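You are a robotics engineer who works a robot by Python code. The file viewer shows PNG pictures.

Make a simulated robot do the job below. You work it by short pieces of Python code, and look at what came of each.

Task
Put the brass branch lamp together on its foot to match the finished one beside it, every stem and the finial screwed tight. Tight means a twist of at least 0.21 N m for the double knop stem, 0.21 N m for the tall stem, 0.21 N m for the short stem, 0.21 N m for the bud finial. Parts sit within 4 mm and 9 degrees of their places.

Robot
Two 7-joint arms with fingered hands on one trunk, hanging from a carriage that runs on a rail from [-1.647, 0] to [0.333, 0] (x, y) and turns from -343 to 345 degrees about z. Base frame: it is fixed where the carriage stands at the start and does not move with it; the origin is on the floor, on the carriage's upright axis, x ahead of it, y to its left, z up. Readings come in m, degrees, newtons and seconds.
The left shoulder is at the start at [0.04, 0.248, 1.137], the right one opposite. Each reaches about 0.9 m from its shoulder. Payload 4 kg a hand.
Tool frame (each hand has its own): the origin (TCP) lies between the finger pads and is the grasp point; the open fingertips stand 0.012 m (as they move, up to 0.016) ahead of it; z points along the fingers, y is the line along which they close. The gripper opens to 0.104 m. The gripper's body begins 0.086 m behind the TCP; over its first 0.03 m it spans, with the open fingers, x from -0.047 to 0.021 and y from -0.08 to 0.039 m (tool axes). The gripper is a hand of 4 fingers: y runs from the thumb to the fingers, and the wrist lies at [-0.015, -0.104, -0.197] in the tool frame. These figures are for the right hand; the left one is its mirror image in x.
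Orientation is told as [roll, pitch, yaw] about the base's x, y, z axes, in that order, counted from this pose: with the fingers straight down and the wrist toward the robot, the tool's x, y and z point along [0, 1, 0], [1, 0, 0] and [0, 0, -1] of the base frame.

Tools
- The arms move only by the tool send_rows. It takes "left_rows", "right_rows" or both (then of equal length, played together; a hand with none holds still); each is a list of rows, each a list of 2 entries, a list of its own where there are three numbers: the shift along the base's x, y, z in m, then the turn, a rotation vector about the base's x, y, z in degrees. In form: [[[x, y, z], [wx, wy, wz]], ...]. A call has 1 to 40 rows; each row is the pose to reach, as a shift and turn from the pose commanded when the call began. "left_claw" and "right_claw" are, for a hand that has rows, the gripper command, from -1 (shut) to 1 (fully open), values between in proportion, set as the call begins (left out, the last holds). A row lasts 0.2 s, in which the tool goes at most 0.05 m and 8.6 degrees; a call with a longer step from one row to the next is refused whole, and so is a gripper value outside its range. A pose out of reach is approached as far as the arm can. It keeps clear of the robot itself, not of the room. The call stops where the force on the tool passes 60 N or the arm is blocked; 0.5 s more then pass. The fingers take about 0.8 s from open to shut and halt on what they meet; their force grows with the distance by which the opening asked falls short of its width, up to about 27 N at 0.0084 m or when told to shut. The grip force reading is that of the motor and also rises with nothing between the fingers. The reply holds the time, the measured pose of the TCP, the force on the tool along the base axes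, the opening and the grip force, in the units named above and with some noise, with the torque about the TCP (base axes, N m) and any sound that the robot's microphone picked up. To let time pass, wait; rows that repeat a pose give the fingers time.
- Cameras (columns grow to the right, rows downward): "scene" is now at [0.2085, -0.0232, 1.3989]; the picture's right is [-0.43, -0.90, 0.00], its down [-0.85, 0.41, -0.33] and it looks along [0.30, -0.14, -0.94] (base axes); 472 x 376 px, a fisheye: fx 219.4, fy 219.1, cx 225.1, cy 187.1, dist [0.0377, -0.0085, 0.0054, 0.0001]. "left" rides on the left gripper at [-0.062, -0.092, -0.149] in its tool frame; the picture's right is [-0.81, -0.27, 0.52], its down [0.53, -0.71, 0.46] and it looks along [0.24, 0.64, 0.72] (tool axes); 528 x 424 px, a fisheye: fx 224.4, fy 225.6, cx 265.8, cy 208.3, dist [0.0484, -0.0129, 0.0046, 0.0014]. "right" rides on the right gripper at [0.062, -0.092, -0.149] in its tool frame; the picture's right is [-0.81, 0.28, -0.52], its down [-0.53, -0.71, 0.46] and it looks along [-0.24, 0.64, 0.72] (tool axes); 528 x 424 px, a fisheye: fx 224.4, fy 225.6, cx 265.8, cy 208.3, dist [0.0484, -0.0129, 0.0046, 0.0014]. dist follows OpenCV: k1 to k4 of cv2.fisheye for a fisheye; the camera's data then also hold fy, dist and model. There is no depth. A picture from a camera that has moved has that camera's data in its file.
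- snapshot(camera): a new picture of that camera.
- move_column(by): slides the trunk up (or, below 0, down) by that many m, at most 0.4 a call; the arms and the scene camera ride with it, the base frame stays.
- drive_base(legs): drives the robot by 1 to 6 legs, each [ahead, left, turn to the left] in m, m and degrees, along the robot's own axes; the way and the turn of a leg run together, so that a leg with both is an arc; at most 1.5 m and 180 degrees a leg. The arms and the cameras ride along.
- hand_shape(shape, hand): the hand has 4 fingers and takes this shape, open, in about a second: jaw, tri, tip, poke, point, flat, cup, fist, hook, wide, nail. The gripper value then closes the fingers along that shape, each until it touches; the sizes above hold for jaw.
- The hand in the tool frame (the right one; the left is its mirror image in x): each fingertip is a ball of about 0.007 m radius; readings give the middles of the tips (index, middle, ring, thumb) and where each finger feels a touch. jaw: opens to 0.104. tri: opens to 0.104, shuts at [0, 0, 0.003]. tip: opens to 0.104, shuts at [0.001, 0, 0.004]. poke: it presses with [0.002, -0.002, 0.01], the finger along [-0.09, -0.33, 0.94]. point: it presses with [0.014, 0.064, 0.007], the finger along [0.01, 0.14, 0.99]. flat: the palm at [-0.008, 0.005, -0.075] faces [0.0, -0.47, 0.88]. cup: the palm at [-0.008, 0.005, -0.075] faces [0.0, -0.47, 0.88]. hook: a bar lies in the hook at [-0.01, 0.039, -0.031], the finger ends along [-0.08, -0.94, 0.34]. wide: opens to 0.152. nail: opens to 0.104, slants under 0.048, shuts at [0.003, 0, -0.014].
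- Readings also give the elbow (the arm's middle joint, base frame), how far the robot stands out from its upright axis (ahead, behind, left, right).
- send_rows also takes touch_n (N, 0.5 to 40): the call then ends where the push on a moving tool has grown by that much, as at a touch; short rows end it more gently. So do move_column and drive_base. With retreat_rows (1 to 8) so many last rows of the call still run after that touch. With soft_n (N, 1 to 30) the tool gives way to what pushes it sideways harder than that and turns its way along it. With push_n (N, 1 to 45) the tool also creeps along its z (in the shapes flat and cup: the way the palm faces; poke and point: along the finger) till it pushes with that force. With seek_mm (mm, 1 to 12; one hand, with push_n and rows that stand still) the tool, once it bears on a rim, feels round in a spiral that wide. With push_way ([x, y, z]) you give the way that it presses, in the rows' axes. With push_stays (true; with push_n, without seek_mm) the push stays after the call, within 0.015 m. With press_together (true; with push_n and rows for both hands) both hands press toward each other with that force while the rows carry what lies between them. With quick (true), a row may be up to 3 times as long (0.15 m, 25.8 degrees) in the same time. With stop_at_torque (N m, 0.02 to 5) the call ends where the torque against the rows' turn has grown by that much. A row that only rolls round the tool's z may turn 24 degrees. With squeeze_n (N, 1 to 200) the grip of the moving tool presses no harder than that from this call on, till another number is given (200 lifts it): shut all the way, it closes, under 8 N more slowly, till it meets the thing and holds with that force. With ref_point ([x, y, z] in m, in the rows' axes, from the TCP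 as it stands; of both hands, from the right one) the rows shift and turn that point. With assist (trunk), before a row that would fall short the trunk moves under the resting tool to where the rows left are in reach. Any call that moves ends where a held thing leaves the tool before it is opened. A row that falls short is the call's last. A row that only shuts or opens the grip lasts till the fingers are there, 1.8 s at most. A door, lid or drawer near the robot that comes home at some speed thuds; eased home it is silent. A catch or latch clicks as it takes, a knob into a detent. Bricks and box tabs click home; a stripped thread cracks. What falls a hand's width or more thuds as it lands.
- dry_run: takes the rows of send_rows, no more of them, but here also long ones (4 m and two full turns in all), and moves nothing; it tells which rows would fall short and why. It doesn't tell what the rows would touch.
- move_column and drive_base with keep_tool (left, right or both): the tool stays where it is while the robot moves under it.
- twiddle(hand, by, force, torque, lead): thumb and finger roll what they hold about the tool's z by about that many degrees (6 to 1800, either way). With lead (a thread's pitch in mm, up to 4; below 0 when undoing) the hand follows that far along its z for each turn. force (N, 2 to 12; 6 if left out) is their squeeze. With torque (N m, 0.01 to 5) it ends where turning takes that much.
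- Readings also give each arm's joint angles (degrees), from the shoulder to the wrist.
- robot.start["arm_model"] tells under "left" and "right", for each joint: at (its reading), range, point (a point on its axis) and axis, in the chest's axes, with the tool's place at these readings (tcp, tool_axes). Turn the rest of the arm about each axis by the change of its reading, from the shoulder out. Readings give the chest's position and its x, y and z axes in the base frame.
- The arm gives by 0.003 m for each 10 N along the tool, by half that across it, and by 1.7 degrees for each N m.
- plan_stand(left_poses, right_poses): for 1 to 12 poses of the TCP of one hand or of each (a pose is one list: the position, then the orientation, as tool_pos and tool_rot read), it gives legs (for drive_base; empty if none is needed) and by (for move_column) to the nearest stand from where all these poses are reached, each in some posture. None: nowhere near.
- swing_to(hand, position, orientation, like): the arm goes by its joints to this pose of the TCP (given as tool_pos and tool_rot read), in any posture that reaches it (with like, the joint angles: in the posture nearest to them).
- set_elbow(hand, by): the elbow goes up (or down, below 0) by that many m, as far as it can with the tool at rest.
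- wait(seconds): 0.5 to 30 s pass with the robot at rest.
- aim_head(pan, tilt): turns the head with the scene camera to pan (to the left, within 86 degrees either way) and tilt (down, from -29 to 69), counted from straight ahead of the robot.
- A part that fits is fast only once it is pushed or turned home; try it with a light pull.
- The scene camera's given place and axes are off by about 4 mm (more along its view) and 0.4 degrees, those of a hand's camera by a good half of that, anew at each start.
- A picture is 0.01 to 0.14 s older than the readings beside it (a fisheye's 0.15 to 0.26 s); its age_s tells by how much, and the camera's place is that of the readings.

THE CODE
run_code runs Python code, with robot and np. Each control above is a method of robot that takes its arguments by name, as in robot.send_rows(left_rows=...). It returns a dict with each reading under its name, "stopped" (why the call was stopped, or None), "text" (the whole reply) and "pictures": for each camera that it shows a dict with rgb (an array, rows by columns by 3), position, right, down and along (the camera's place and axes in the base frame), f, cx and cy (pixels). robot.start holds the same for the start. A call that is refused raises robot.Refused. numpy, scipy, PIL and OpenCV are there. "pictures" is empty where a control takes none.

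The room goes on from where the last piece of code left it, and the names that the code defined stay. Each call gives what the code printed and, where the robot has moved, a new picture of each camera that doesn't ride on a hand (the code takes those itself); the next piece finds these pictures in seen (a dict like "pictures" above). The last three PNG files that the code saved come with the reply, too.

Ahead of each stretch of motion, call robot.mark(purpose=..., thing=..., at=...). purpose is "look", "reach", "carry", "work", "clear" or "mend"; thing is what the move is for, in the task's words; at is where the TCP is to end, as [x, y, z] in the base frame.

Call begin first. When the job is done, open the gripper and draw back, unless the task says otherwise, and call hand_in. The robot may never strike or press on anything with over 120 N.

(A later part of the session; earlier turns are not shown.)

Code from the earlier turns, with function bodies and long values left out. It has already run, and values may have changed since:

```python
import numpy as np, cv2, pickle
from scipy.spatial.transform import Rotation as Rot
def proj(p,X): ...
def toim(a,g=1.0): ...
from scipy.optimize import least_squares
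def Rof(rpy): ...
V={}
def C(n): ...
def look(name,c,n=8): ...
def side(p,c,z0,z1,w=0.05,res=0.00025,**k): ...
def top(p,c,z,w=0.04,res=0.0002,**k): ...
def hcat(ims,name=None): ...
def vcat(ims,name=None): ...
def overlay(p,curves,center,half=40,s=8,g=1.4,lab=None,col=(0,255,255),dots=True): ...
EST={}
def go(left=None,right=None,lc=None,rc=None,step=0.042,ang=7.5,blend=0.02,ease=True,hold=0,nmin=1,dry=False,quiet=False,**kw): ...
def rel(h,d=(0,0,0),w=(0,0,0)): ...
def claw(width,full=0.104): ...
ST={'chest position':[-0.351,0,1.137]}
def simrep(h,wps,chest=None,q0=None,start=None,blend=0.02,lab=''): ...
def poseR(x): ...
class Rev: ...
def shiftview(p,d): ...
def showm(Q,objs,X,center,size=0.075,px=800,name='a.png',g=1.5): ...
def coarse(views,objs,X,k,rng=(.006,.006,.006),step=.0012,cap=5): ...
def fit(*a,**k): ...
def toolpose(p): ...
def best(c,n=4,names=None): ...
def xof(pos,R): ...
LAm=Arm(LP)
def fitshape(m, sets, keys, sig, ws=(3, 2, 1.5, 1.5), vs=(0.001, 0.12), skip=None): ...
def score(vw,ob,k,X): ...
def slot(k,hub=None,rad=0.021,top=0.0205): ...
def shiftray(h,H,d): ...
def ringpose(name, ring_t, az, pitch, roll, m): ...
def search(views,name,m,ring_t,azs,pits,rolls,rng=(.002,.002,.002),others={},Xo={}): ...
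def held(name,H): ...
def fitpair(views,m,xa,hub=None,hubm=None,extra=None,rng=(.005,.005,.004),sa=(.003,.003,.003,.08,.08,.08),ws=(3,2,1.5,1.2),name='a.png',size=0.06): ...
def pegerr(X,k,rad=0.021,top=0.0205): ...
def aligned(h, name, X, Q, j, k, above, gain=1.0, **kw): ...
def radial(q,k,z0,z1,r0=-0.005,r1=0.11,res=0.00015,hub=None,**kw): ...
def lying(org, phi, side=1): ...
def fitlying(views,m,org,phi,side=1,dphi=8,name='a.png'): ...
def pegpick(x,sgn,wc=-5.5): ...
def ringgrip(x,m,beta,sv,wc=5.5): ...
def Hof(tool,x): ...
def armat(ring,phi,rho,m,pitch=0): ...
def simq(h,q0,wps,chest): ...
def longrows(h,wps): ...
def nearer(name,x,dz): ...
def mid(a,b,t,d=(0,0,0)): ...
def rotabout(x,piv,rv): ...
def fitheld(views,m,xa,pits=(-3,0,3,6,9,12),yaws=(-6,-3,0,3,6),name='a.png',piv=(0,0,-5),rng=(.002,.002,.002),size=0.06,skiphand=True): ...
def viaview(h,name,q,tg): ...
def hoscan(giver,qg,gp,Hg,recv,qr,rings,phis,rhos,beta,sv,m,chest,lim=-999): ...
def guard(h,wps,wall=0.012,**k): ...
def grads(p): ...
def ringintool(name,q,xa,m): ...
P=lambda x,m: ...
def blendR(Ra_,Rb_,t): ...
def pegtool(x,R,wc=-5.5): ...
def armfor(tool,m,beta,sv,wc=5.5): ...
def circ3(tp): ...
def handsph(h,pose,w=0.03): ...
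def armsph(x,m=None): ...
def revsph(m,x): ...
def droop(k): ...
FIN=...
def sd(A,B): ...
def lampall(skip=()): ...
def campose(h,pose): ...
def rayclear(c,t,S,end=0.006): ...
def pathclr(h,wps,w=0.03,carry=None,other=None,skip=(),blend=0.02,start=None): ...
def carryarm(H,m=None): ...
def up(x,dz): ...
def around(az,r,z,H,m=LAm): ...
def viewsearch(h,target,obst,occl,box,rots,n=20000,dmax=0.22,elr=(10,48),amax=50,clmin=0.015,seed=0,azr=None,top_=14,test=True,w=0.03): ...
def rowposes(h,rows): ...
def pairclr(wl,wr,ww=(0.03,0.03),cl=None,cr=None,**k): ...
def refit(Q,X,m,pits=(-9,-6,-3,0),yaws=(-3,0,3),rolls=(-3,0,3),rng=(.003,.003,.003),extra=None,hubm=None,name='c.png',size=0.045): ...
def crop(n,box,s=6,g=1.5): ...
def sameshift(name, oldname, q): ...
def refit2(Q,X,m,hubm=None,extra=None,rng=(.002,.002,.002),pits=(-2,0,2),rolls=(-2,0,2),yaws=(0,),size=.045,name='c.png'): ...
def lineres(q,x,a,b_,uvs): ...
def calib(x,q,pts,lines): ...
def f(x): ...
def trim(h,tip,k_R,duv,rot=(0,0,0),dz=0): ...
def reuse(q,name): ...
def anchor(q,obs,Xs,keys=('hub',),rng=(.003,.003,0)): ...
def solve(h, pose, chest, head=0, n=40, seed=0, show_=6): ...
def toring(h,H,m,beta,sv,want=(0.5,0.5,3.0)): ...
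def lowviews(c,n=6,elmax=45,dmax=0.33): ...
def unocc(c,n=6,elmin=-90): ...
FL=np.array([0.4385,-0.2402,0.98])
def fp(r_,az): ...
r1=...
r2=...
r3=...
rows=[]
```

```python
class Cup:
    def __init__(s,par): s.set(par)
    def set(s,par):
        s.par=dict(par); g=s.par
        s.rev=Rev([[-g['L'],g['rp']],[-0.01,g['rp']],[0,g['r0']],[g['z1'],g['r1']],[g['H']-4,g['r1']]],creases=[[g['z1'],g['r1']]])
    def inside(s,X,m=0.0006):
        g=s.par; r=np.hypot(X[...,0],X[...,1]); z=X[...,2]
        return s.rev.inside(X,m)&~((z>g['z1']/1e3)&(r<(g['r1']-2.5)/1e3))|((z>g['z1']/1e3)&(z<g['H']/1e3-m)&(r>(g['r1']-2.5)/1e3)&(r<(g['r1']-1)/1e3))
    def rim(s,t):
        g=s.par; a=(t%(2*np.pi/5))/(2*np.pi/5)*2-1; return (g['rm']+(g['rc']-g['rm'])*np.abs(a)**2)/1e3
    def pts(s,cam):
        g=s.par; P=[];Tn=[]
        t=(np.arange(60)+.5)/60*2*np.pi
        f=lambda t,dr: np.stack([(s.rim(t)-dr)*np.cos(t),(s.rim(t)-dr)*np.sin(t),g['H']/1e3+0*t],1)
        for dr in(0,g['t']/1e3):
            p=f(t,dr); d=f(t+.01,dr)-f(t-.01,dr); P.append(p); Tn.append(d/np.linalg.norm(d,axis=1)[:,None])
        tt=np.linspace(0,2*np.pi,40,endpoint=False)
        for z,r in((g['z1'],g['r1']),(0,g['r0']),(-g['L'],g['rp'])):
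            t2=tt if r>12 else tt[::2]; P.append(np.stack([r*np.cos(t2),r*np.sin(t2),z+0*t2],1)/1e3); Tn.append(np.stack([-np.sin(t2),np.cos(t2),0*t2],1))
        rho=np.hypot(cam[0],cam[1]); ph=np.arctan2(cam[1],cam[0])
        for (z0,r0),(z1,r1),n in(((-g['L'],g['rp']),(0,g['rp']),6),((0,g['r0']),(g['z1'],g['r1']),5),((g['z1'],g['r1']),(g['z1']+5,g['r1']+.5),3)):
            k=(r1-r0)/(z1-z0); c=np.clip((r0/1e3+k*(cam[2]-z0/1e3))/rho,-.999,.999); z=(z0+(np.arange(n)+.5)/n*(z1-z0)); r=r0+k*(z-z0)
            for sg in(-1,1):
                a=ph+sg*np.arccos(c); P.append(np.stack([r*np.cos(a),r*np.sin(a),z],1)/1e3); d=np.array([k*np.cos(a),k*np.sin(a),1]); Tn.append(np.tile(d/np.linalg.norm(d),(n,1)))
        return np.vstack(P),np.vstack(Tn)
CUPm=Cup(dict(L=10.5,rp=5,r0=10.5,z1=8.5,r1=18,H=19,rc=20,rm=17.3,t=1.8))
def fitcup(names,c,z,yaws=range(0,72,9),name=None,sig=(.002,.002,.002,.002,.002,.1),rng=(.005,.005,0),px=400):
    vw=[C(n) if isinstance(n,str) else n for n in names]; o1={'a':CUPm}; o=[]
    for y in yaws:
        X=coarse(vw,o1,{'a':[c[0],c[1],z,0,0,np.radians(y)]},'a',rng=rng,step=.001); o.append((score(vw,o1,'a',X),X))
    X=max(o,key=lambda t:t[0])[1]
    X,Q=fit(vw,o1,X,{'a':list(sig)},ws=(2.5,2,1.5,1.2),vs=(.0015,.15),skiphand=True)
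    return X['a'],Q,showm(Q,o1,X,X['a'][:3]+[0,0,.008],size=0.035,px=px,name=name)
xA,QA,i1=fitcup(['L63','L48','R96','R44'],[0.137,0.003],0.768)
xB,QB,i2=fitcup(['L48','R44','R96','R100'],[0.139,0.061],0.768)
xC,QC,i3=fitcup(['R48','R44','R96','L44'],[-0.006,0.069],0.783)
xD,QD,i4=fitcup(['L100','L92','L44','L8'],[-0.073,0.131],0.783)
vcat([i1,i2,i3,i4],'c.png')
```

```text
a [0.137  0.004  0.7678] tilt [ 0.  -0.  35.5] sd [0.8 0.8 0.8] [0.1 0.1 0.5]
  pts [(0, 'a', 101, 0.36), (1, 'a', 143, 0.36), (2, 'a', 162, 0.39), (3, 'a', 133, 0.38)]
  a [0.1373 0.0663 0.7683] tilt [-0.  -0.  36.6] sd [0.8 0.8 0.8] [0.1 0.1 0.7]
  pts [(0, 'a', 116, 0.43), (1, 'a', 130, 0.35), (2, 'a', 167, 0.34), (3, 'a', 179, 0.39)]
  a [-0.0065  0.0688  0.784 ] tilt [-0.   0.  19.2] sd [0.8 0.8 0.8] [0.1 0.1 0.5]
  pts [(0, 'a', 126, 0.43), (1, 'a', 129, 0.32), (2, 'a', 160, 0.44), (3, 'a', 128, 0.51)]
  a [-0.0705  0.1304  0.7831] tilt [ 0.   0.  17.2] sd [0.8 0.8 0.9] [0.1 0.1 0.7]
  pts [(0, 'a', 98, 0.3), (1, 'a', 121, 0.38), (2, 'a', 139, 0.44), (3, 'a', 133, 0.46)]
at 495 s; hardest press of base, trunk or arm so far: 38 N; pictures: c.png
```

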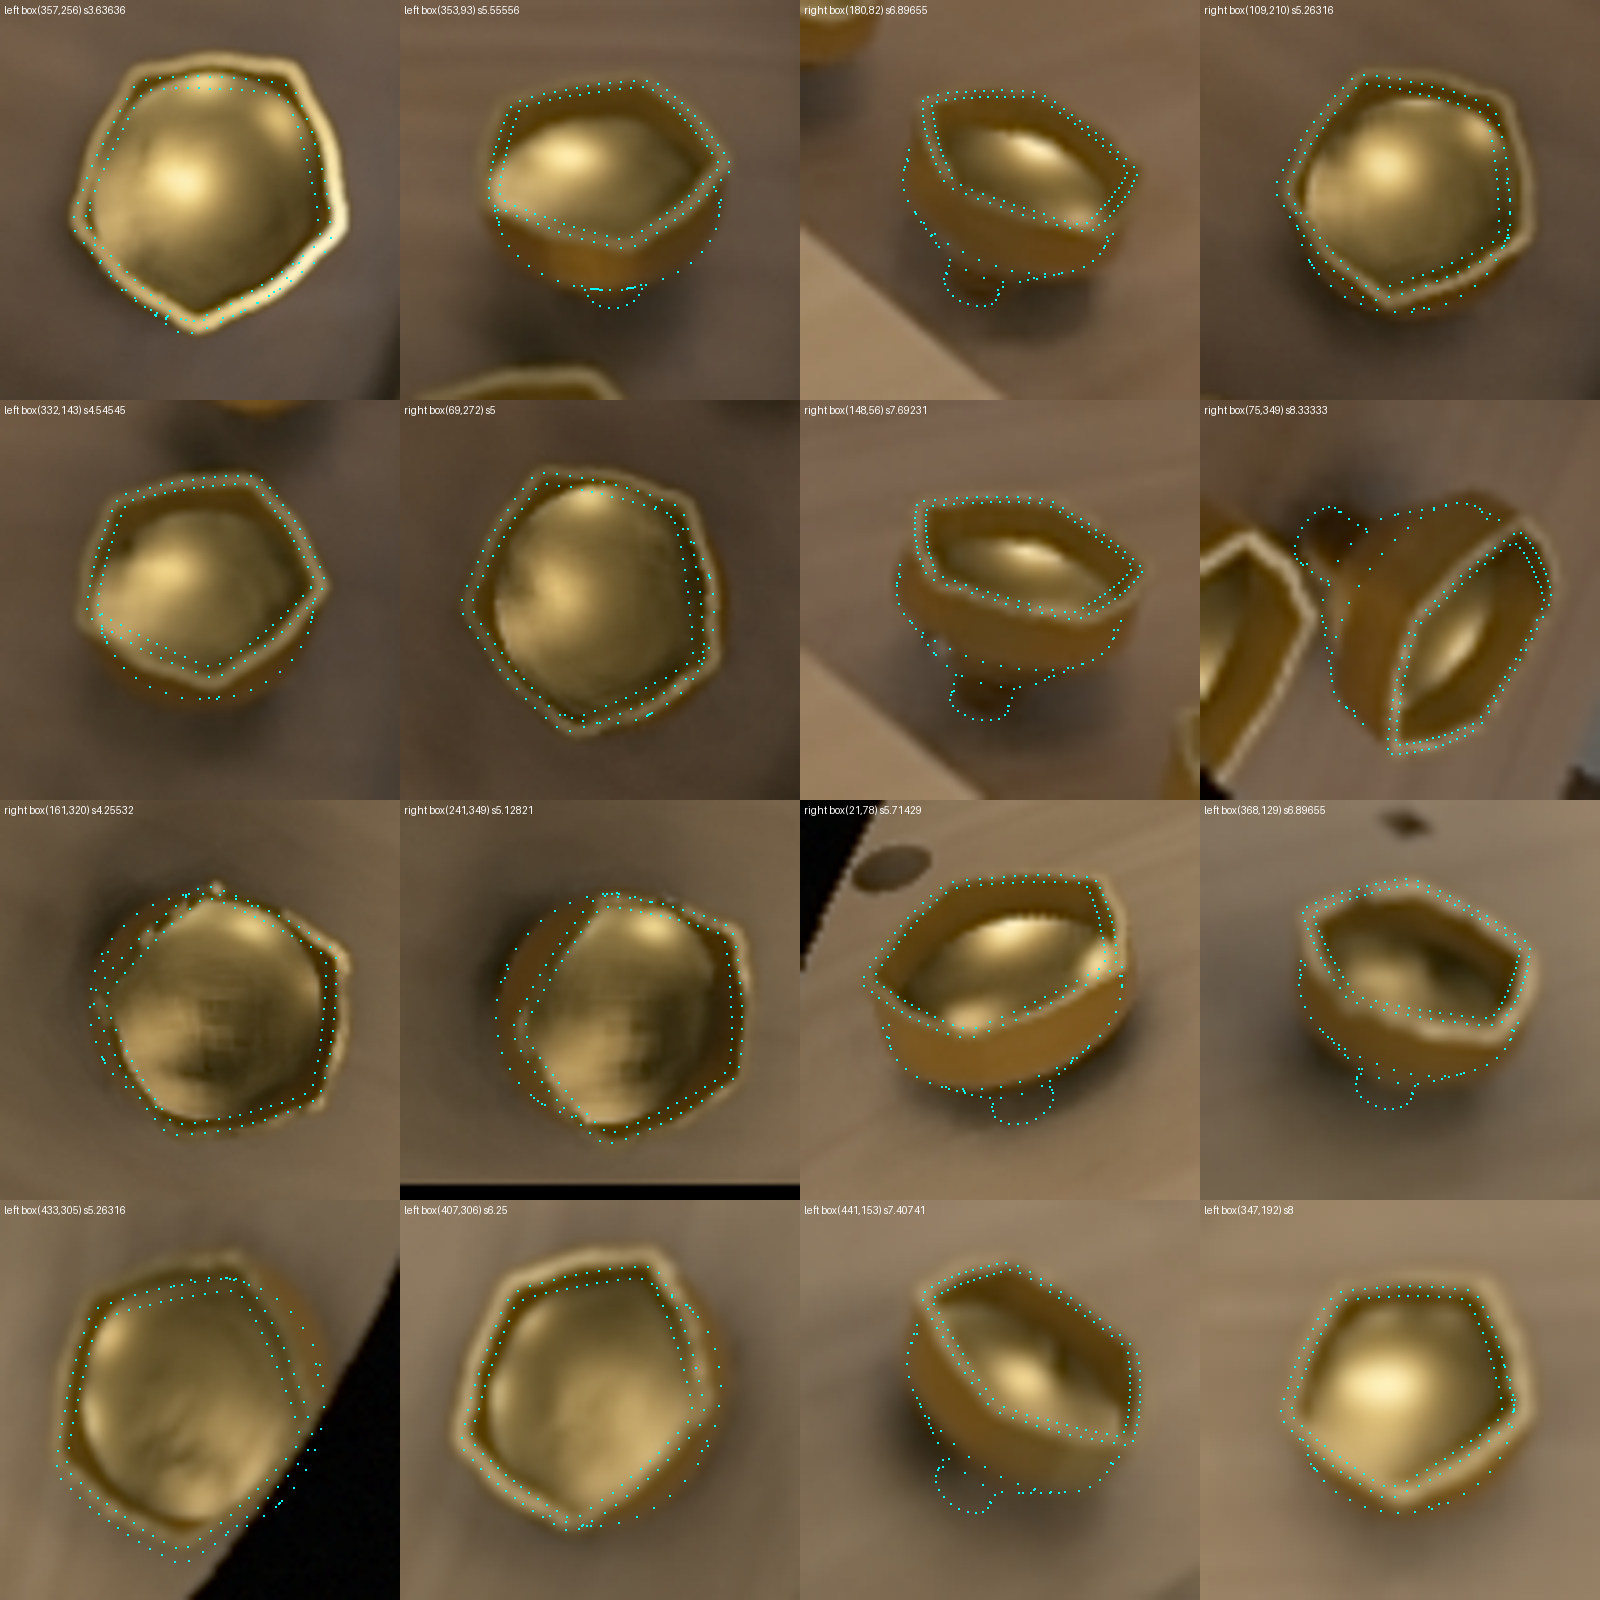

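```python
CUPm.set(dict(L=10.5,rp=5,r0=10.5,z1=8.5,r1=19,H=19,rc=21,rm=18.3,t=1.8))
xA,QA,i1=fitcup(['L63','L48','R96','R44'],xA[:2],0.768,yaws=(36,),rng=(.002,.002,0))
xB,QB,i2=fitcup(['L48','R44','R96','R100'],xB[:2],0.768,yaws=(36,),rng=(.002,.002,0))
xF1,QF1,i3=fitcup(['R112','R62'],fp(0.092,110),0.9175,yaws=(20,),rng=(.003,.003,.002))
xF2,QF2,i4=fitcup(['R62','R61'],fp(0.071,200),1.024,yaws=(40,),rng=(.003,.003,.002))
o=fitshape(CUPm,[(xA,QA),(xB,QB),(xF1,QF1),(xF2,QF2)],['rc','rm','t','r1','z1','rp','L','H','r0'],[.7,.7,.3,.7,1,.5,1,1,.7],ws=(2,1.5,1.2))
ims=[showm(Q,{'a':CUPm},{'a':x},x[:3]+[0,0,.008],size=0.035,px=400) for x,Q in o]
vcat([ims[0],ims[1],hcat(ims[2:])],'c.png')
for x,Q in o: print(np.round(x[:3],4),np.round(np.degrees(x[3:]),1))
```

```text
a [0.138  0.0036 0.7678] tilt [-0.  -0.  34.1] sd [0.8 0.8 0.8] [0.1 0.1 0.5]
  pts [(0, 'a', 92, 0.46), (1, 'a', 137, 0.4), (2, 'a', 156, 0.39), (3, 'a', 134, 0.39)]
  a [0.1367 0.0653 0.768 ] tilt [ 0.   0.  37.8] sd [0.8 0.8 0.8] [0.1 0.1 0.6]
  pts [(0, 'a', 109, 0.35), (1, 'a', 146, 0.26), (2, 'a', 166, 0.34), (3, 'a', 171, 0.44)]
  a [ 0.4073 -0.1567  0.9183] tilt [ 0.   0.  16.9] sd [1.2 1.  1. ] [0.1 0.1 1.7]
  pts [(0, 'a', 134, 0.35), (1, 'a', 163, 0.39)]
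  a [ 0.3741 -0.2673  1.0224] tilt [ 0.  -0.  40.3] sd [1.3 1.6 1. ] [0.1 0.1 5.6]
  pts [(0, 'a', 62, 0.21), (1, 'a', 114, 0.43)]
{'rc': 20.8, 'rm': 18.6, 't': 1.9, 'r1': 19.3, 'z1': 9.7, 'rp': 4.9, 'L': 9.9, 'H': 18.7, 'r0': 10.7}
[0.1378 0.0038 0.7677] [ 0.1  0.6 35.4]
[0.1369 0.0656 0.7682] [ 0.1 -0.3 38.3]
[ 0.4057 -0.1559  0.919 ] [-0.3  0.3 15.4]
[ 0.3683 -0.2582  1.0232] [-0.2 -0.1 40.2]
at 495 s; hardest press of base, trunk or arm so far: 38 N; pictures: a.png, c.png
```

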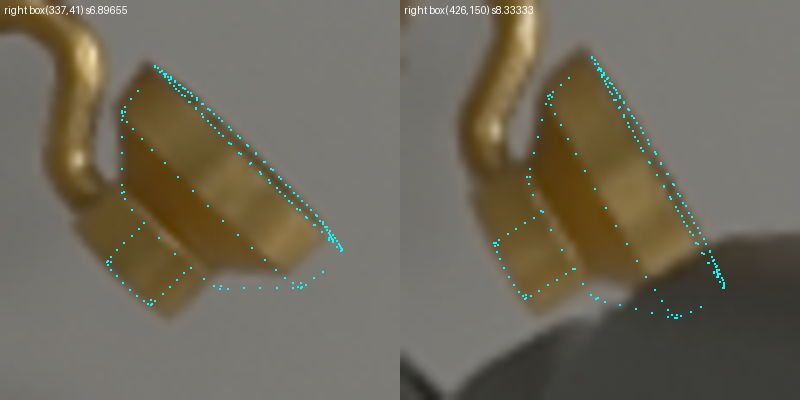

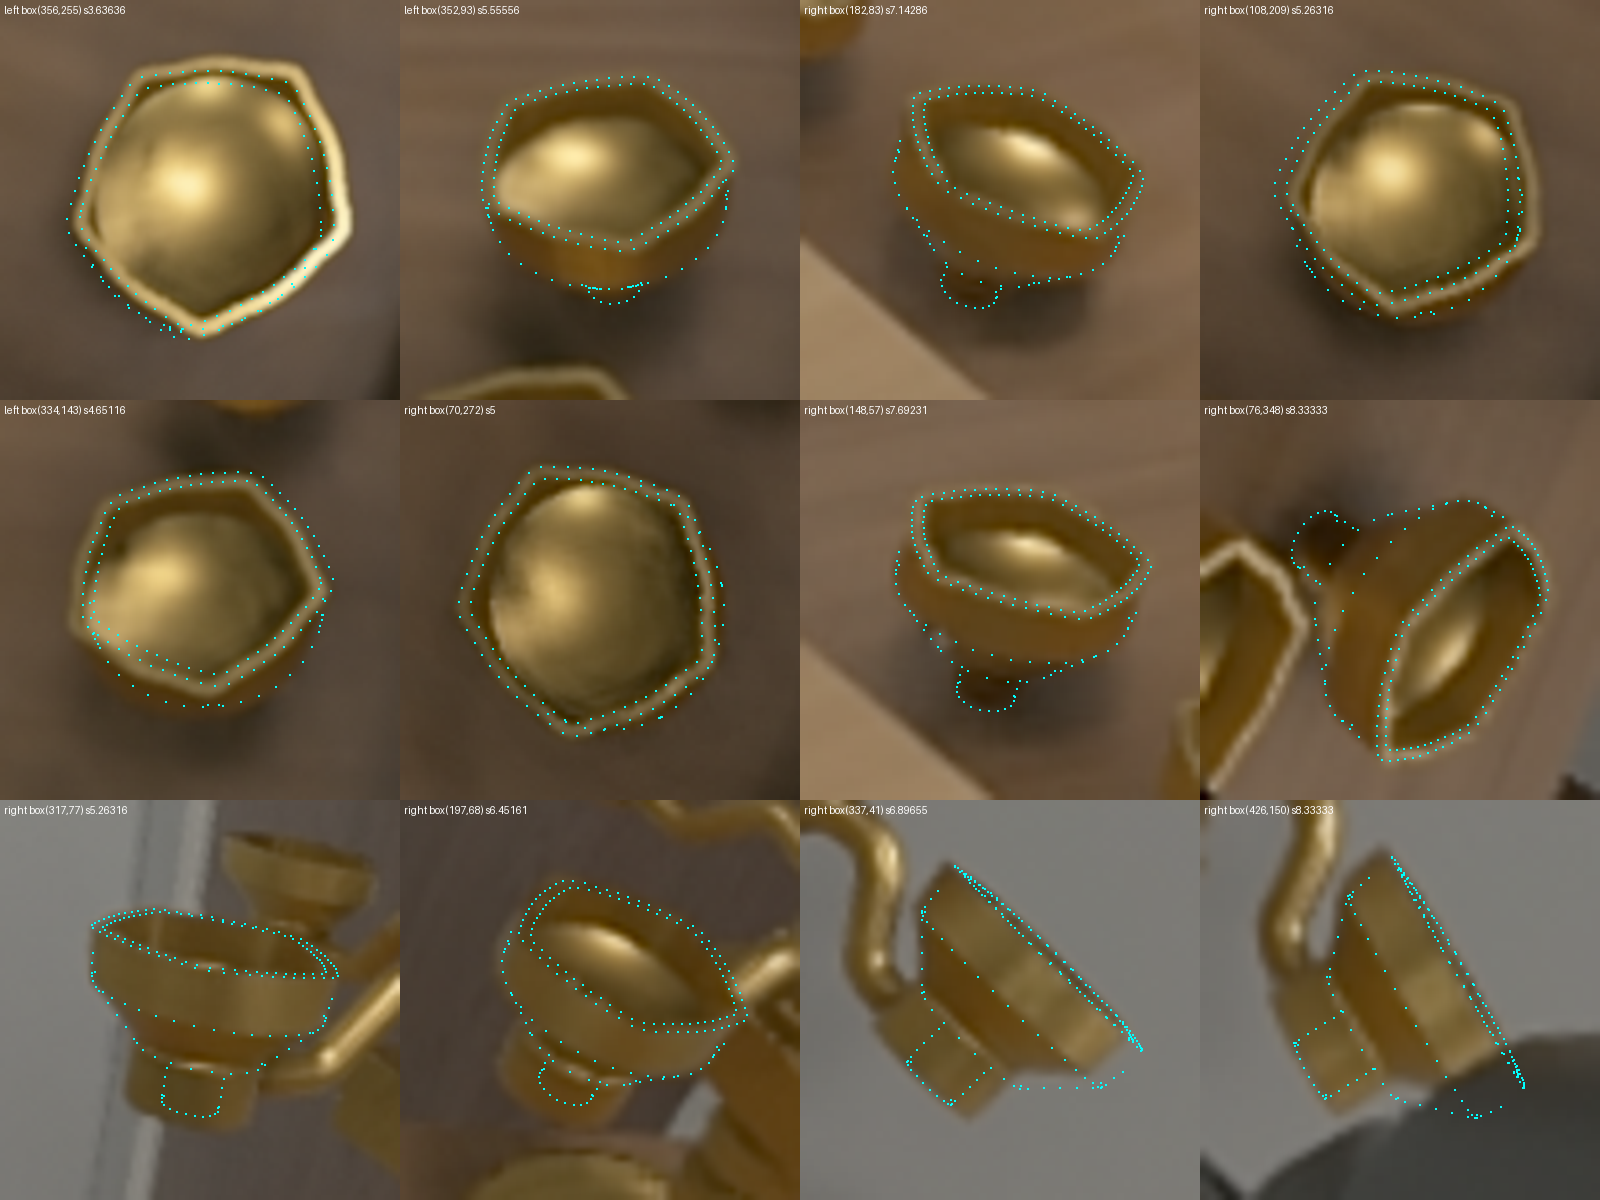

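```python
P0=dict(CUPm.par)
def scaled(k): return {**P0,**{a:P0[a]*k for a in('rc','rm','r1')}}
def scalescan(vw,x0,ks=np.arange(0.86,1.08,0.02),rng=(.003,.003,0),freez=False):
    o1={'a':CUPm}; out=[]
    for k in ks:
        CUPm.set(scaled(k)); tot=0; Q=[]
        for v in vw:
            X=coarse([v],o1,{'a':x0},'a',rng=rng,step=.0005,cap=8); tot+=score([v],o1,'a',X); Q.append(shiftview(v,np.r_[x0[:3]-X['a'][:3],0,0,0]))
        out.append((tot,k,Q))
    print([(round(k,2),round(t)) for t,k,_ in out]); t,k,Q=max(out,key=lambda t:t[0]); CUPm.set(scaled(k))
    im=showm(Q,o1,{'a':x0},x0[:3]+[0,0,.008],size=0.033,px=320); CUPm.set(P0); return im
CUPm.set(scaled(.95))
xE,QE,_=fitcup(['R32','R92','R96','L101'],[-0.044,-0.228],0.768)
xF,QF,_=fitcup(['L32','L6','L31','L101'],[-0.19,-0.15],0.768)
CUPm.set(P0)
ims=[]
for nm,x0,names in (('A',o[0][0],['L63','L48','R96','R44','L62']),('B',o[1][0],['L48','R44','R96','R100','R48']),('C',xC,['R48','R44','R96','L44','R49']),('D',xD,['L100','L92','L44','L8','R93']),('E',xE,['R32','R92','R96','L101','L102']),('F',xF,['L32','L6','L31','L101','L5'])):
    print(nm,end=' '); ims.append(scalescan([C(n) for n in names],np.array(x0)))
vcat(ims[:3],'b.png'); vcat(ims[3:],'c.png')
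```

```text
a [-0.0439 -0.2299  0.768 ] tilt [0.  0.  6.8] sd [0.8 0.8 0.8] [0.1 0.1 0.7]
  pts [(0, 'a', 133, 0.29), (1, 'a', 103, 0.39), (2, 'a', 111, 0.32), (3, 'a', 160, 0.33)]
  a [-0.1878 -0.1505  0.7689] tilt [ 0.   0.  25.9] sd [0.8 0.9 1. ] [0.1 0.1 1.1]
  pts [(0, 'a', 127, 0.34), (1, 'a', 149, 0.45), (2, 'a', 137, 0.42), (3, 'a', 143, 0.38)]
A [(np.float64(0.86), 2529), (np.float64(0.88), 2679), (np.float64(0.9), 2857), (np.float64(0.92), 3002), (np.float64(0.94), 3204), (np.float64(0.96), 3310), (np.float64(0.98), 3372), (np.float64(1.0), 3340), (np.float64(1.02), 3295), (np.float64(1.04), 3161), (np.float64(1.06), 2914), (np.float64(1.08), 2679)]
B [(np.float64(0.86), 2939), (np.float64(0.88), 3023), (np.float64(0.9), 3057), (np.float64(0.92), 3245), (np.float64(0.94), 3330), (np.float64(0.96), 3432), (np.float64(0.98), 3433), (np.float64(1.0), 3473), (np.float64(1.02), 3473), (np.float64(1.04), 3291), (np.float64(1.06), 3103), (np.float64(1.08), 2883)]
C [(np.float64(0.86), 2662), (np.float64(0.88), 2764), (np.float64(0.9), 2892), (np.float64(0.92), 3050), (np.float64(0.94), 3121), (np.float64(0.96), 3228), (np.float64(0.98), 3207), (np.float64(1.0), 3159), (np.float64(1.02), 3038), (np.float64(1.04), 2752), (np.float64(1.06), 2441), (np.float64(1.08), 2174)]
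D [(np.float64(0.86), 2796), (np.float64(0.88), 2892), (np.float64(0.9), 2900), (np.float64(0.92), 3004), (np.float64(0.94), 3078), (np.float64(0.96), 3048), (np.float64(0.98), 3062), (np.float64(1.0), 3037), (np.float64(1.02), 2901), (np.float64(1.04), 2704), (np.float64(1.06), 2476), (np.float64(1.08), 2218)]
E [(np.float64(0.86), 3116), (np.float64(0.88), 3128), (np.float64(0.9), 3123), (np.float64(0.92), 3146), (np.float64(0.94), 3220), (np.float64(0.96), 3242), (np.float64(0.98), 3308), (np.float64(1.0), 3356), (np.float64(1.02), 3338), (np.float64(1.04), 3221), (np.float64(1.06), 3070), (np.float64(1.08), 2866)]
F [(np.float64(0.86), 3487), (np.float64(0.88), 3503), (np.float64(0.9), 3486), (np.float64(0.92), 3407), (np.float64(0.94), 3354), (np.float64(0.96), 3292), (np.float64(0.98), 3387), (np.float64(1.0), 3384), (np.float64(1.02), 3305), (np.float64(1.04), 3174), (np.float64(1.06), 3016), (np.float64(1.08), 2824)]
at 495 s; hardest press of base, trunk or arm so far: 38 N; pictures: a.png, b.png, c.png
```

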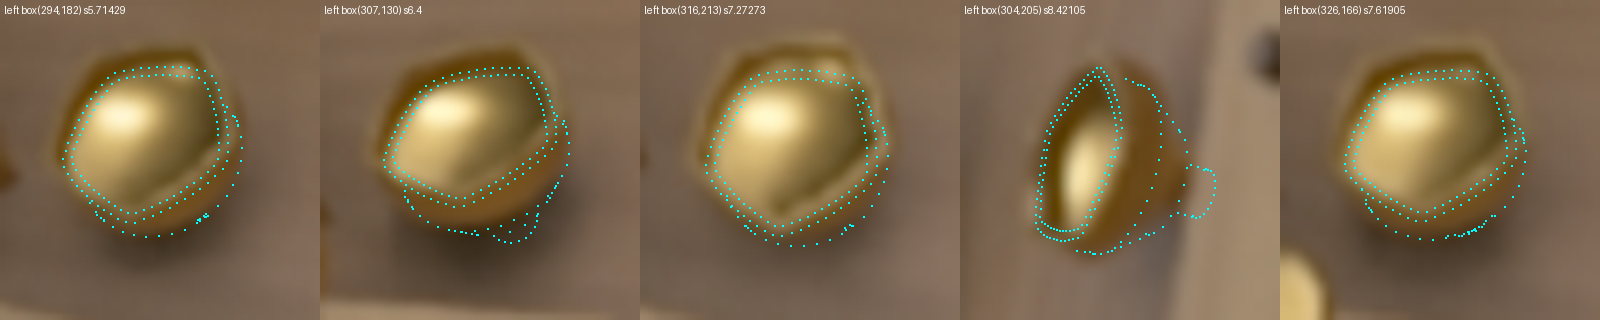

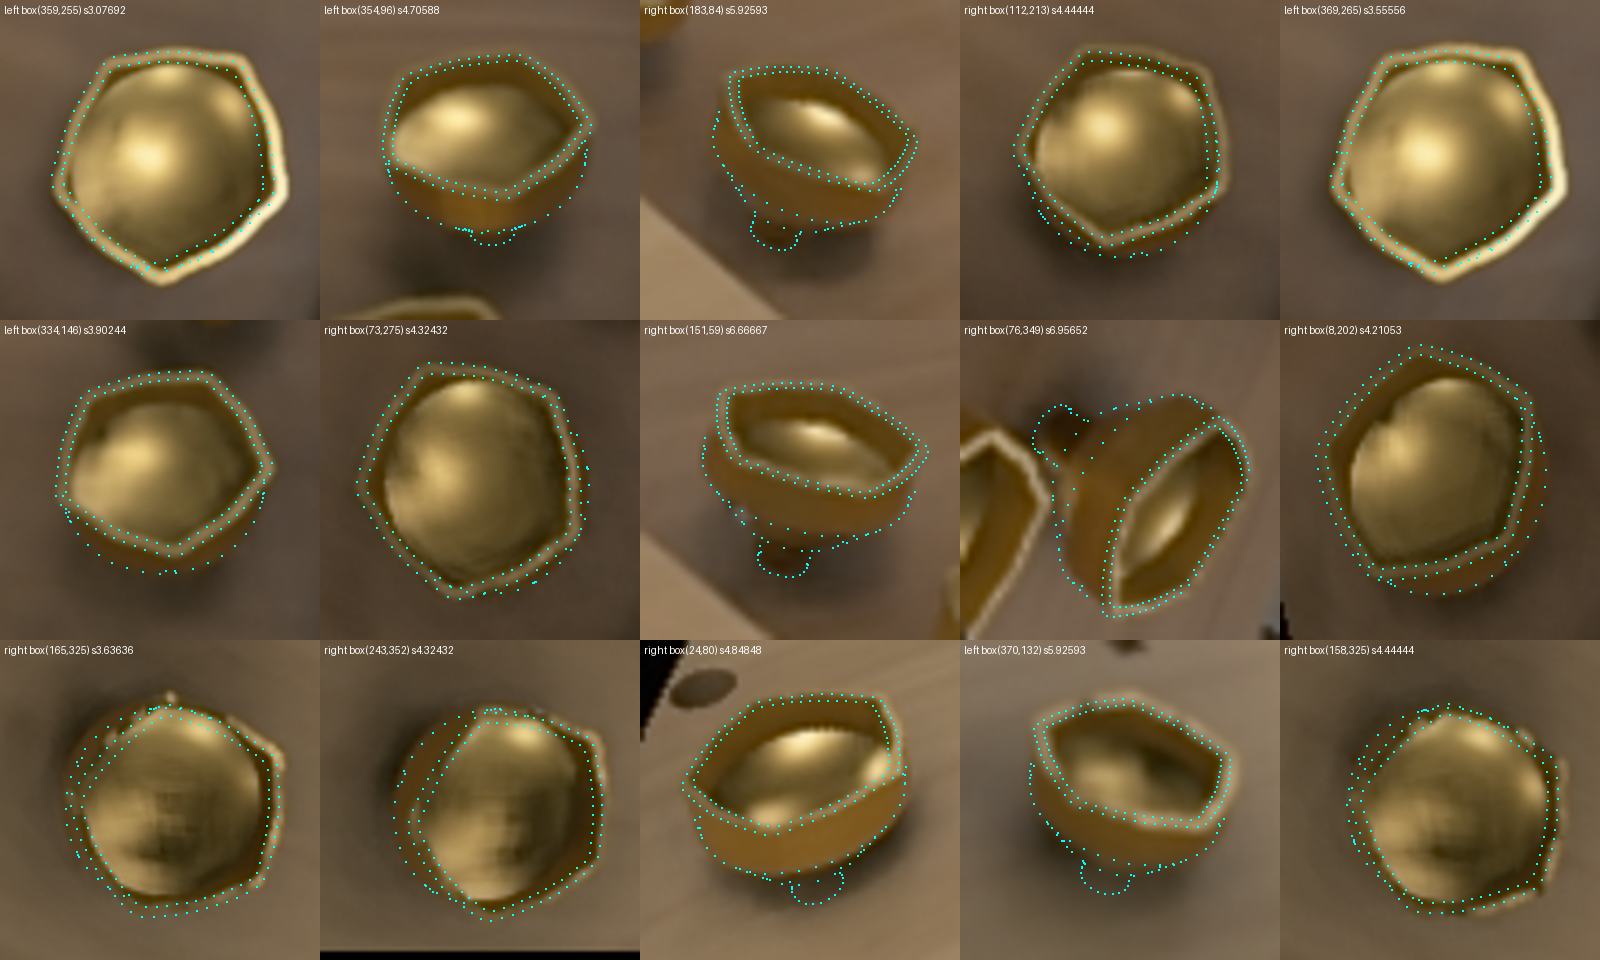

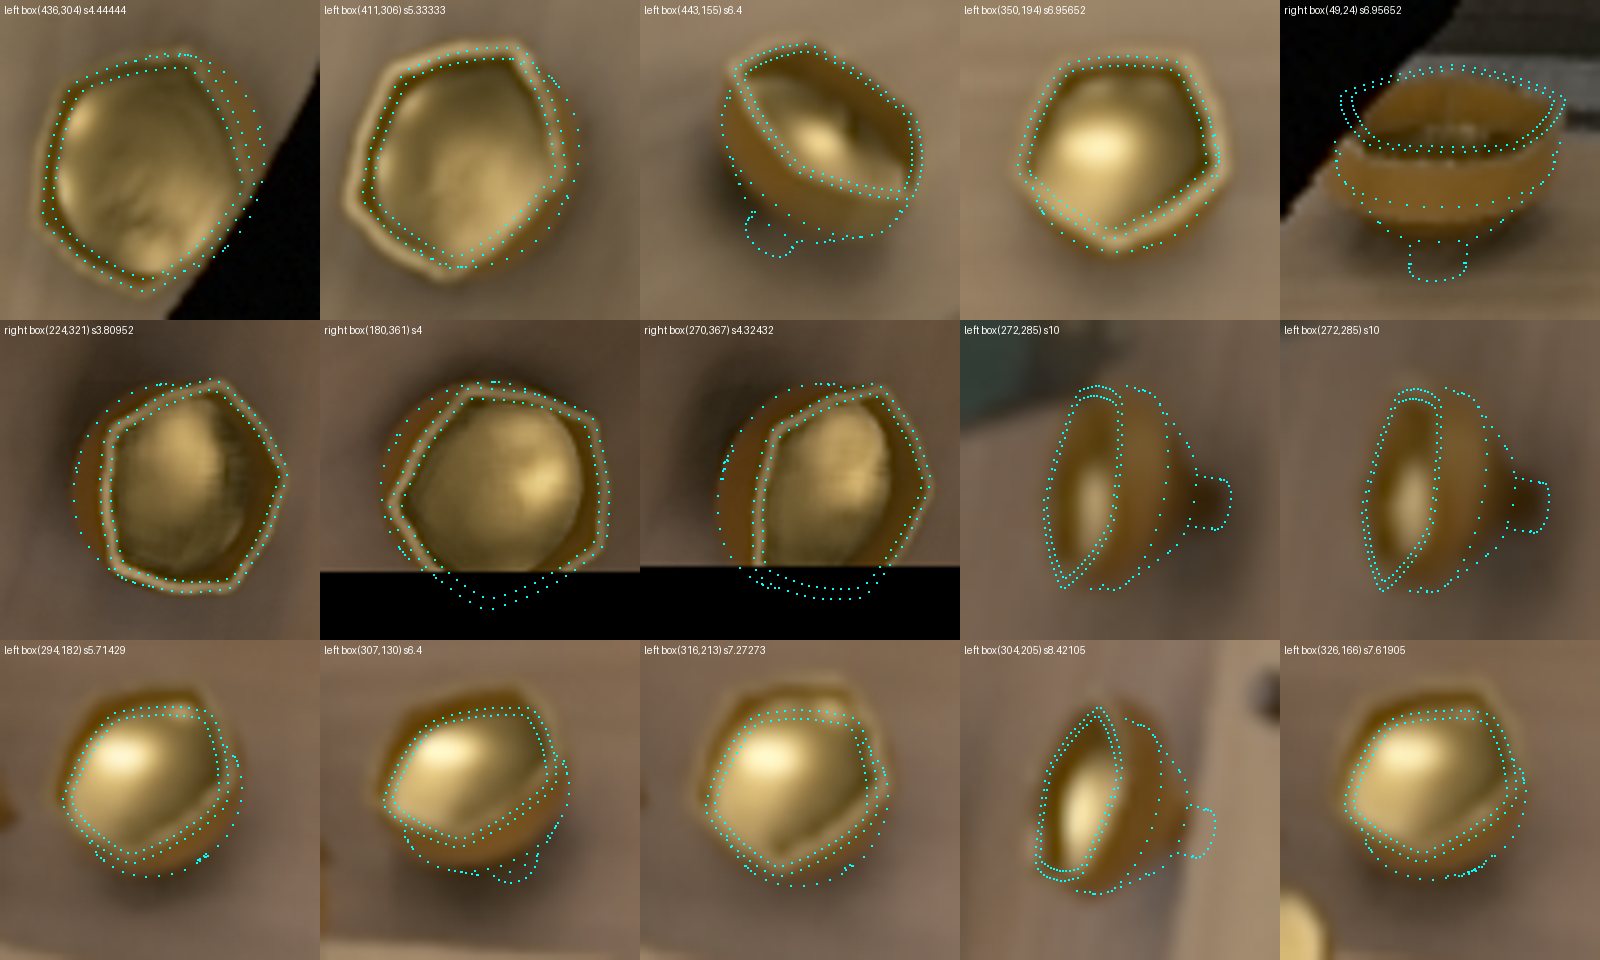

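```python
CUPm.set(P0); xA=o[0][0].copy(); xB=o[1][0].copy(); xA[3:5]=0; xB[3:5]=0
def ringseat(xarm,m=LAm,corner=-18):
    R=poseR(xarm); return xof(xarm[:3]+R@[m.par['uc']/1e3,0,0.0122],R@Rot.from_rotvec([0,0,corner],degrees=True).as_matrix())
def cupgrip(x,yaw,zc=13.5):
    # tool pose on a cup, fingers toward the corner nearest to yaw
    R=poseR(x); y0=np.degrees(np.arctan2(R[1,0],R[0,0])); n=np.round((yaw-y0)/72); y=R@[np.cos(np.radians(72*n)),np.sin(np.radians(72*n)),0]; z=-R[:,2]
    Rt=np.stack([np.cross(y,z),y,z],1); return x[:3]+R@[0,0,zc/1e3]-0.0035*z-0.0004*y,Rt
def cupsph(x): 
    R=poseR(x); return np.array([[*(x[:3]+R@[0,0,-0.005]),0.005],[*(x[:3]+R@[0,0,0.005]),0.012]]+[[*(x[:3]+R@[0.014*np.cos(t),0.014*np.sin(t),0.013]),0.007] for t in np.arange(0,6.28,.6)])
ARM={k:rotabout(up(slot(k),0.0017),(0,0,0),[0,4.4,0]) for k in range(4)}
SEAT={k:ringseat(ARM[k]) for k in range(4)}
ch=np.array(ST['chest position']); qL=np.array(ST['left_joint angles']); cR=C('R112')['position']
qB,m_,a_,e=simq('left',qL,[rel('left',(0,0,0.04)),cupgrip(up(xB,0.05),-34),cupgrip(xB,-34)],ch); print('B',round(m_),round(a_),np.round(qB))
for k,yaws in ((0,(0,-72)),(1,(18,-54,-126)),(3,(-18,-90)),(2,(36,-36,-108))):
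    print(k,np.round(SEAT[k][:3],4))
    for y in yaws:
        g=cupgrip(SEAT[k],y); gu=cupgrip(up(SEAT[k],0.014),y); q,m_,a_,e=simq('left',qB,[cupgrip(up(xB,0.15),-34),(np.array([0.33,0.13,1.0]),Rof([0,0,(y-34)/2])),gu,g],ch)
        S=handsph('left',g,0.046); t=SEAT[k][:3]+[0,0,0.003]; d=t-cR
        print('   yaw',y,'m',round(m_),'j6',round(a_),np.round(q),'clr',round(sd(S,lampall(('a%d'%k,))),3),'fin',round(sd(S,FIN),3),'R',round(sd(S,handsph('right',EST['right'])),3),'ray',round(rayclear(cR,t,lampall(('a%d'%k,))),3),round(rayclear(cR,t,handsph('left',gu,0.036)),3),'D',round(np.linalg.norm(d),3),np.round(proj(C('R112'),t)))
```

```text
B 40 30 [ -6.  20. -43.  85.   2. -30.  14.]
0 [0.4609 0.0677 0.9131]
   yaw 0 m 20 j6 30 [ 39.  -3. -31.  43.   2. -49.  30.] clr 0.029 fin 0.18 R 0.171 ray 0.009 0.019 D 0.304 [154. 110.]
   yaw -72 m -611 j6 30 [ 272. -634. -138.  500.   -5. -508.  -84.] clr 0.055 fin 0.15 R 0.158 ray 0.009 0.023 D 0.304 [154. 110.]
1 [0.3447 0.1277 0.9131]
   yaw 18 m 28 j6 30 [  9.   5. -25.  85. -15. -62.  49.] clr 0.055 fin 0.242 R 0.15 ray 0.03 0.02 D 0.269 [ 54. 159.]
   yaw -54 m 30 j6 30 [ 24.  26. -39.  75.  61. -47. -40.] clr 0.024 fin 0.21 R 0.184 ray 0.03 0.021 D 0.269 [ 54. 159.]
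   yaw -126 m 22 j6 30 [  52.    7.  -52.   24.   84.  -84. -124.] clr 0.041 fin 0.219 R 0.183 ray 0.03 0.012 D 0.269 [ 54. 159.]
3 [ 0.4009 -0.0485  0.9131]
   yaw -18 m 15 j6 30 [ 34.  -8. -42.  50.  -0. -51.  25.] clr 0.034 fin 0.05 R 0.065 ray 0.064 0.015 D 0.203 [232. 123.]
   yaw -90 m -509 j6 10 [-179.  441. -244. -223. -252.   85. -319.] clr 0.029 fin 0.023 R 0.043 ray 0.064 0.021 D 0.203 [232. 123.]
2 [0.2847 0.0115 0.9131]
   yaw 36 m 12 j6 30 [  7. -11. -35.  78. -45. -77.  78.] clr 0.024 fin 0.163 R 0.044 ray 0.069 0.007 D 0.146 [ 88. 205.]
   yaw -36 m 29 j6 30 [ 13.  14. -44.  90.  11. -50.   7.] clr 0.041 fin 0.124 R 0.083 ray 0.069 0.022 D 0.146 [ 88. 205.]
   yaw -108 m 30 j6 30 [ 37.  14. -56.  65.  72. -67. -80.] clr 0.034 fin 0.139 R 0.046 ray 0.069 0.001 D 0.146 [ 88. 205.]
at 495 s; hardest press of base, trunk or arm so far: 38 N; pictures: none, as the robot has not moved
```

```python
gB=cupgrip(xB,-34); preB=(gB[0]+[0,0,0.035],gB[1])
l1=rel('left',(0,0,0.032)); wl=[l1,(np.array([0.22,0.05,0.93]),Rof([0,0,-80])),preB]
simrep('left',wl); pathclr('left',wl,0.047,None,handsph('right',EST['right']),skip=('a2',))
robot.mark(purpose="reach",thing="first cup",at=[float(x) for x in gB[0]])
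d=go(left=wl,dry=True)
if 'every row is in reach' in d['text']:
    r=go(left=wl,lc=claw(0.047),hold=2)
    look('L113','left'); look('R113','right')
    xb,Q,im=fitcup(['L113'],xB[:2],xB[2],yaws=(38,),sig=(.003,.003,.0003,.002,.002,.1),name='c.png',px=700); print(xb-xB)
    H=Hof((toolpose(V['L113'])[0]+Q[0]['position']-C('L113')['position'],toolpose(V['L113'])[1]),xb); print(np.round(H[0]*1e3,1))
```

```text
left clr wall/table/lamp [0.473 0.128 0.222] end elbow [-0.183  0.355  1.154] q [ -7.  23. -44.  93.   2. -36.  16.] margin j2 40
left hand-lamp/fin/zmin[/load-lamp/zmin][/other] [0.03  0.139 0.809 0.045] at [0.   0.   0.99 0.06]
13 rows: every row is in reach
left fingertips at the last pose, as now bent (base frame): [[0.152, 0.045, 0.816], [0.162, 0.06, 0.816], [0.145, 0.091, 0.876], [0.116, 0.08, 0.817]]
t 498.4 stopped: None chest [-0.2081, -0.0001, 1.4616]
  left [0.137, 0.067, 0.8195] [-0.1, -0.1, -33.8] F [0.1, -0.1, 0.3] T [0.01, -0.02, 0.0] w 0.0447 g 0.0 tri q [-6.3, 24.1, -44.7, 92.7, 1.7, -35.2, 17.9] elb [-0.1776, 0.3599, 1.1554]
  > left_mean force: [0.24, 0.24, -0.21]
  > left joints allow a turn about the tool's z of: [210.0, -50.0]
  a [0.1395 0.0648 0.7682] tilt [ 0.   0.  41.2] sd [1.5 1.4 0.3] [0.1 0.1 1.3]
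  pts [(0, 'a', 96, 0.39)]
[ 0.0026 -0.0008 -0.      0.0001  0.0001  0.0504]
[ 0.3  2.2 52.9]
at 498 s; hardest press of base, trunk or arm so far: 38 N; pictures: scene, c.png
```

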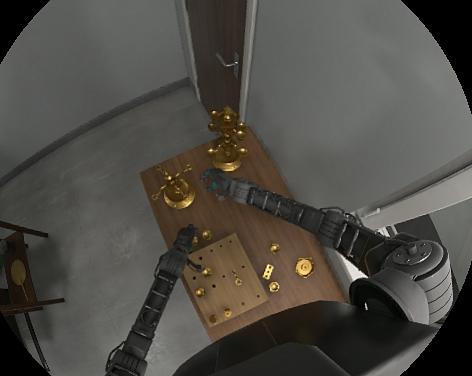

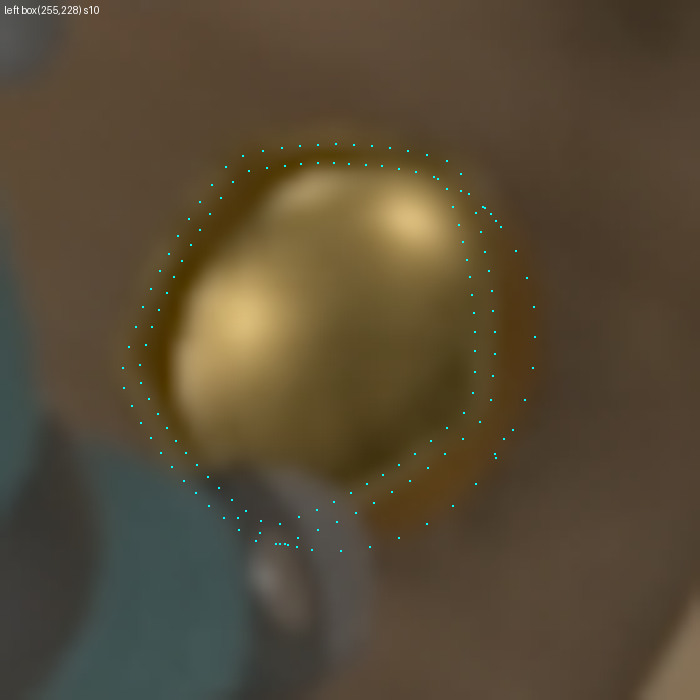

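```python
from scipy.spatial import ConvexHull
from scipy.ndimage import map_coordinates
def chroma(q):
    if 'ch' not in q:
        a=q['rgb'].astype(float)+4; q['ch']=np.log(a[...,1]/a[...,2]); q['rb']=np.log(a[...,0]/a[...,2])
    return q['ch']
def cuphull():
    g=CUPm.par; t=np.arange(120)/120*2*np.pi
    return np.vstack([np.stack([CUPm.rim(t)*np.cos(t),CUPm.rim(t)*np.sin(t),g['H']/1e3+0*t],1)]+[np.stack([r*np.cos(t),r*np.sin(t),z+0*t],1)/1e3 for z,r in((g['z1'],g['r1']),(0,g['r0']))])
def silfit(views,P,x0,sig,iters=(4,2.5,2),vs=1e-6,minc=0.15,handok=False,prior=None):
    x0=np.array(x0,float); x=x0.copy(); sig=np.array(sig,float); nv=len(views); sh=np.zeros((nv,3)); xp=x0 if prior is None else prior
    for w in iters:
        D=[]
        for j,q in enumerate(views):
            ch=chroma(q); uv=proj(q,P@poseR(x).T+x[:3]-sh[j]); hv=ConvexHull(uv).vertices; U=uv[hv]; t=np.roll(U,-1,0)-np.roll(U,1,0); t/=np.linalg.norm(t,axis=1)[:,None]; n=np.stack([t[:,1],-t[:,0]],1); n*=np.sign(((U-U.mean(0))*n).sum(1))[:,None]
            s=np.arange(-w-1.5,w+1.51,.25); S=U[:,None]+s[None,:,None]*n[:,None]; pr=map_coordinates(ch,[S[...,1],S[...,0]],order=1); rb=map_coordinates(q['rb'],[S[...,1],S[...,0]],order=1)
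            for i in range(len(U)):
                a,b=np.median(pr[i,:5]),np.median(pr[i,-5:])
                if a-b<minc or a<0.42 or (not handok and rb[i,-5:].mean()<0.2) or b>0.48: continue
                k=np.where(pr[i]>(a+b)/2)[0].max()
                if k>=len(s)-1: continue
                e=s[k]+.25*(pr[i,k]-(a+b)/2)/(pr[i,k]-pr[i,k+1]); D.append((j,hv[i],U[i]+e*n[i],n[i]))
        J=np.array([d[0] for d in D]); I=np.array([d[1] for d in D]); E=np.array([d[2] for d in D]); N=np.array([d[3] for d in D])
        def res(z):
            xx=xp+z[:6]*sig; W=P[I]@poseR(xx).T+xx[:3]; r=np.zeros(len(I))
            for j,q in enumerate(views): m=J==j; r[m]=((proj(q,W[m]-z[7+3*j:10+3*j]*vs)-E[m])*N[m]).sum(1)+z[6]*.4
            return np.r_[np.sign(r)*np.sqrt(np.log1p((r/.5)**2))*.5/1.0,z]
        z=least_squares(res,np.r_[(x-xp)/sig,0,sh.ravel()/vs],method='lm').x; x=xp+z[:6]*sig; sh=z[7:].reshape(-1,3)*vs
    print('sil',np.round(x[:3],4),np.round(np.degrees(x[3:]),1),'n',np.bincount(J),'bias px',round(z[6]*.4,2),'rms',round(float(np.sqrt(np.mean(res(z)[:len(I)]**2))),2))
    return x,[shiftview(q,np.r_[sh[j],0,0,0]) for j,q in enumerate(views)]
CH=cuphull()
q=C('L113'); xb2,Q=silfit([q],CH,xb,[.003,.003,.0002,.001,.001,.1])
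showm(Q,{'a':CUPm},{'a':xb2},xb2[:3]+[0,0,.008],size=0.035,px=700,name='c.png')
H=Hof(toolpose(V['L113']),xb2); print(np.round(H[0]*1e3,1), EST['left'][0]-toolpose(V['L113'])[0])
```

```text
sil [0.1384 0.0638 0.7681] [ 0.   0.  42.6] n [95] bias px -0.48 rms 0.28
[-1.3  1.8 51.8] [-0.0009  0.0003  0.    ]
at 498 s; hardest press of base, trunk or arm so far: 38 N; pictures: c.png
```

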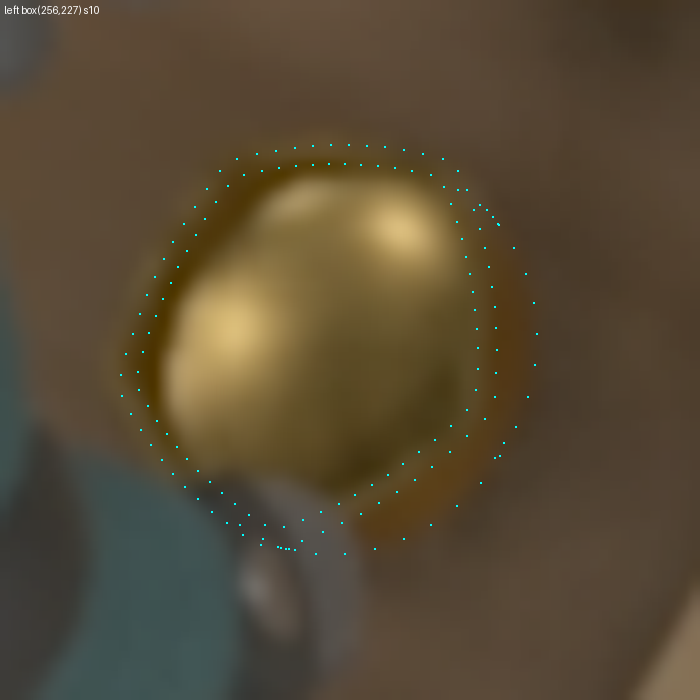

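```python
def tooloff(h,d,dyaw=0): return (EST[h][0]+EST[h][1]@np.array(d)/1e3,Rot.from_rotvec([0,0,dyaw],degrees=True).as_matrix()@EST[h][1])
a=tooloff('left',(-0.7,1.8,14),2); b=tooloff('left',(-0.7,1.8,34.8),2)
r=go(left=[a,b],step=0.015,hold=2,blend=0.005)
look('L114','left'); q=C('L114')
xb3,Q=silfit([q],CH,xb2,[.003,.003,.0002,.001,.001,.1])
H=Hof(toolpose(V['L114']),xb3); print(np.round(H[0]*1e3,1),r['left_fingertips'])
showm(Q,{'a':CUPm},{'a':xb3},xb3[:3]+[0,0,.008],size=0.045,px=700,name='c.png')
```

```text
t 499.7 stopped: None chest [-0.208, -0.0, 1.4616]
  left [0.1381, 0.0648, 0.7849] [0.1, 0.0, -31.8] F [-0.1, 1.1, 0.2] T [0.0, -0.01, -0.01] w 0.0447 g 0.1 tri q [-6.1, 19.7, -43.7, 84.5, -2.1, -30.9, 19.4] elb [-0.1771, 0.3349, 1.1494]
  > left_mean force: [0.0, -0.23, 0.27]
  > left joints allow a turn about the tool's z of: [40.0, -40.0]
sil [0.1386 0.0654 0.7681] [ 0.   0.  42.5] n [50] bias px -0.04 rms 0.26
[ 1.   1.1 17.6] [[-0.0086, 0.03, 0.0044], [0.0085, 0.0309, 0.0045], [0.0261, -0.0074, -0.0561], [-0.0001, -0.0309, 0.0028]]
at 500 s; hardest press of base, trunk or arm so far: 38 N; pictures: scene, c.png
```

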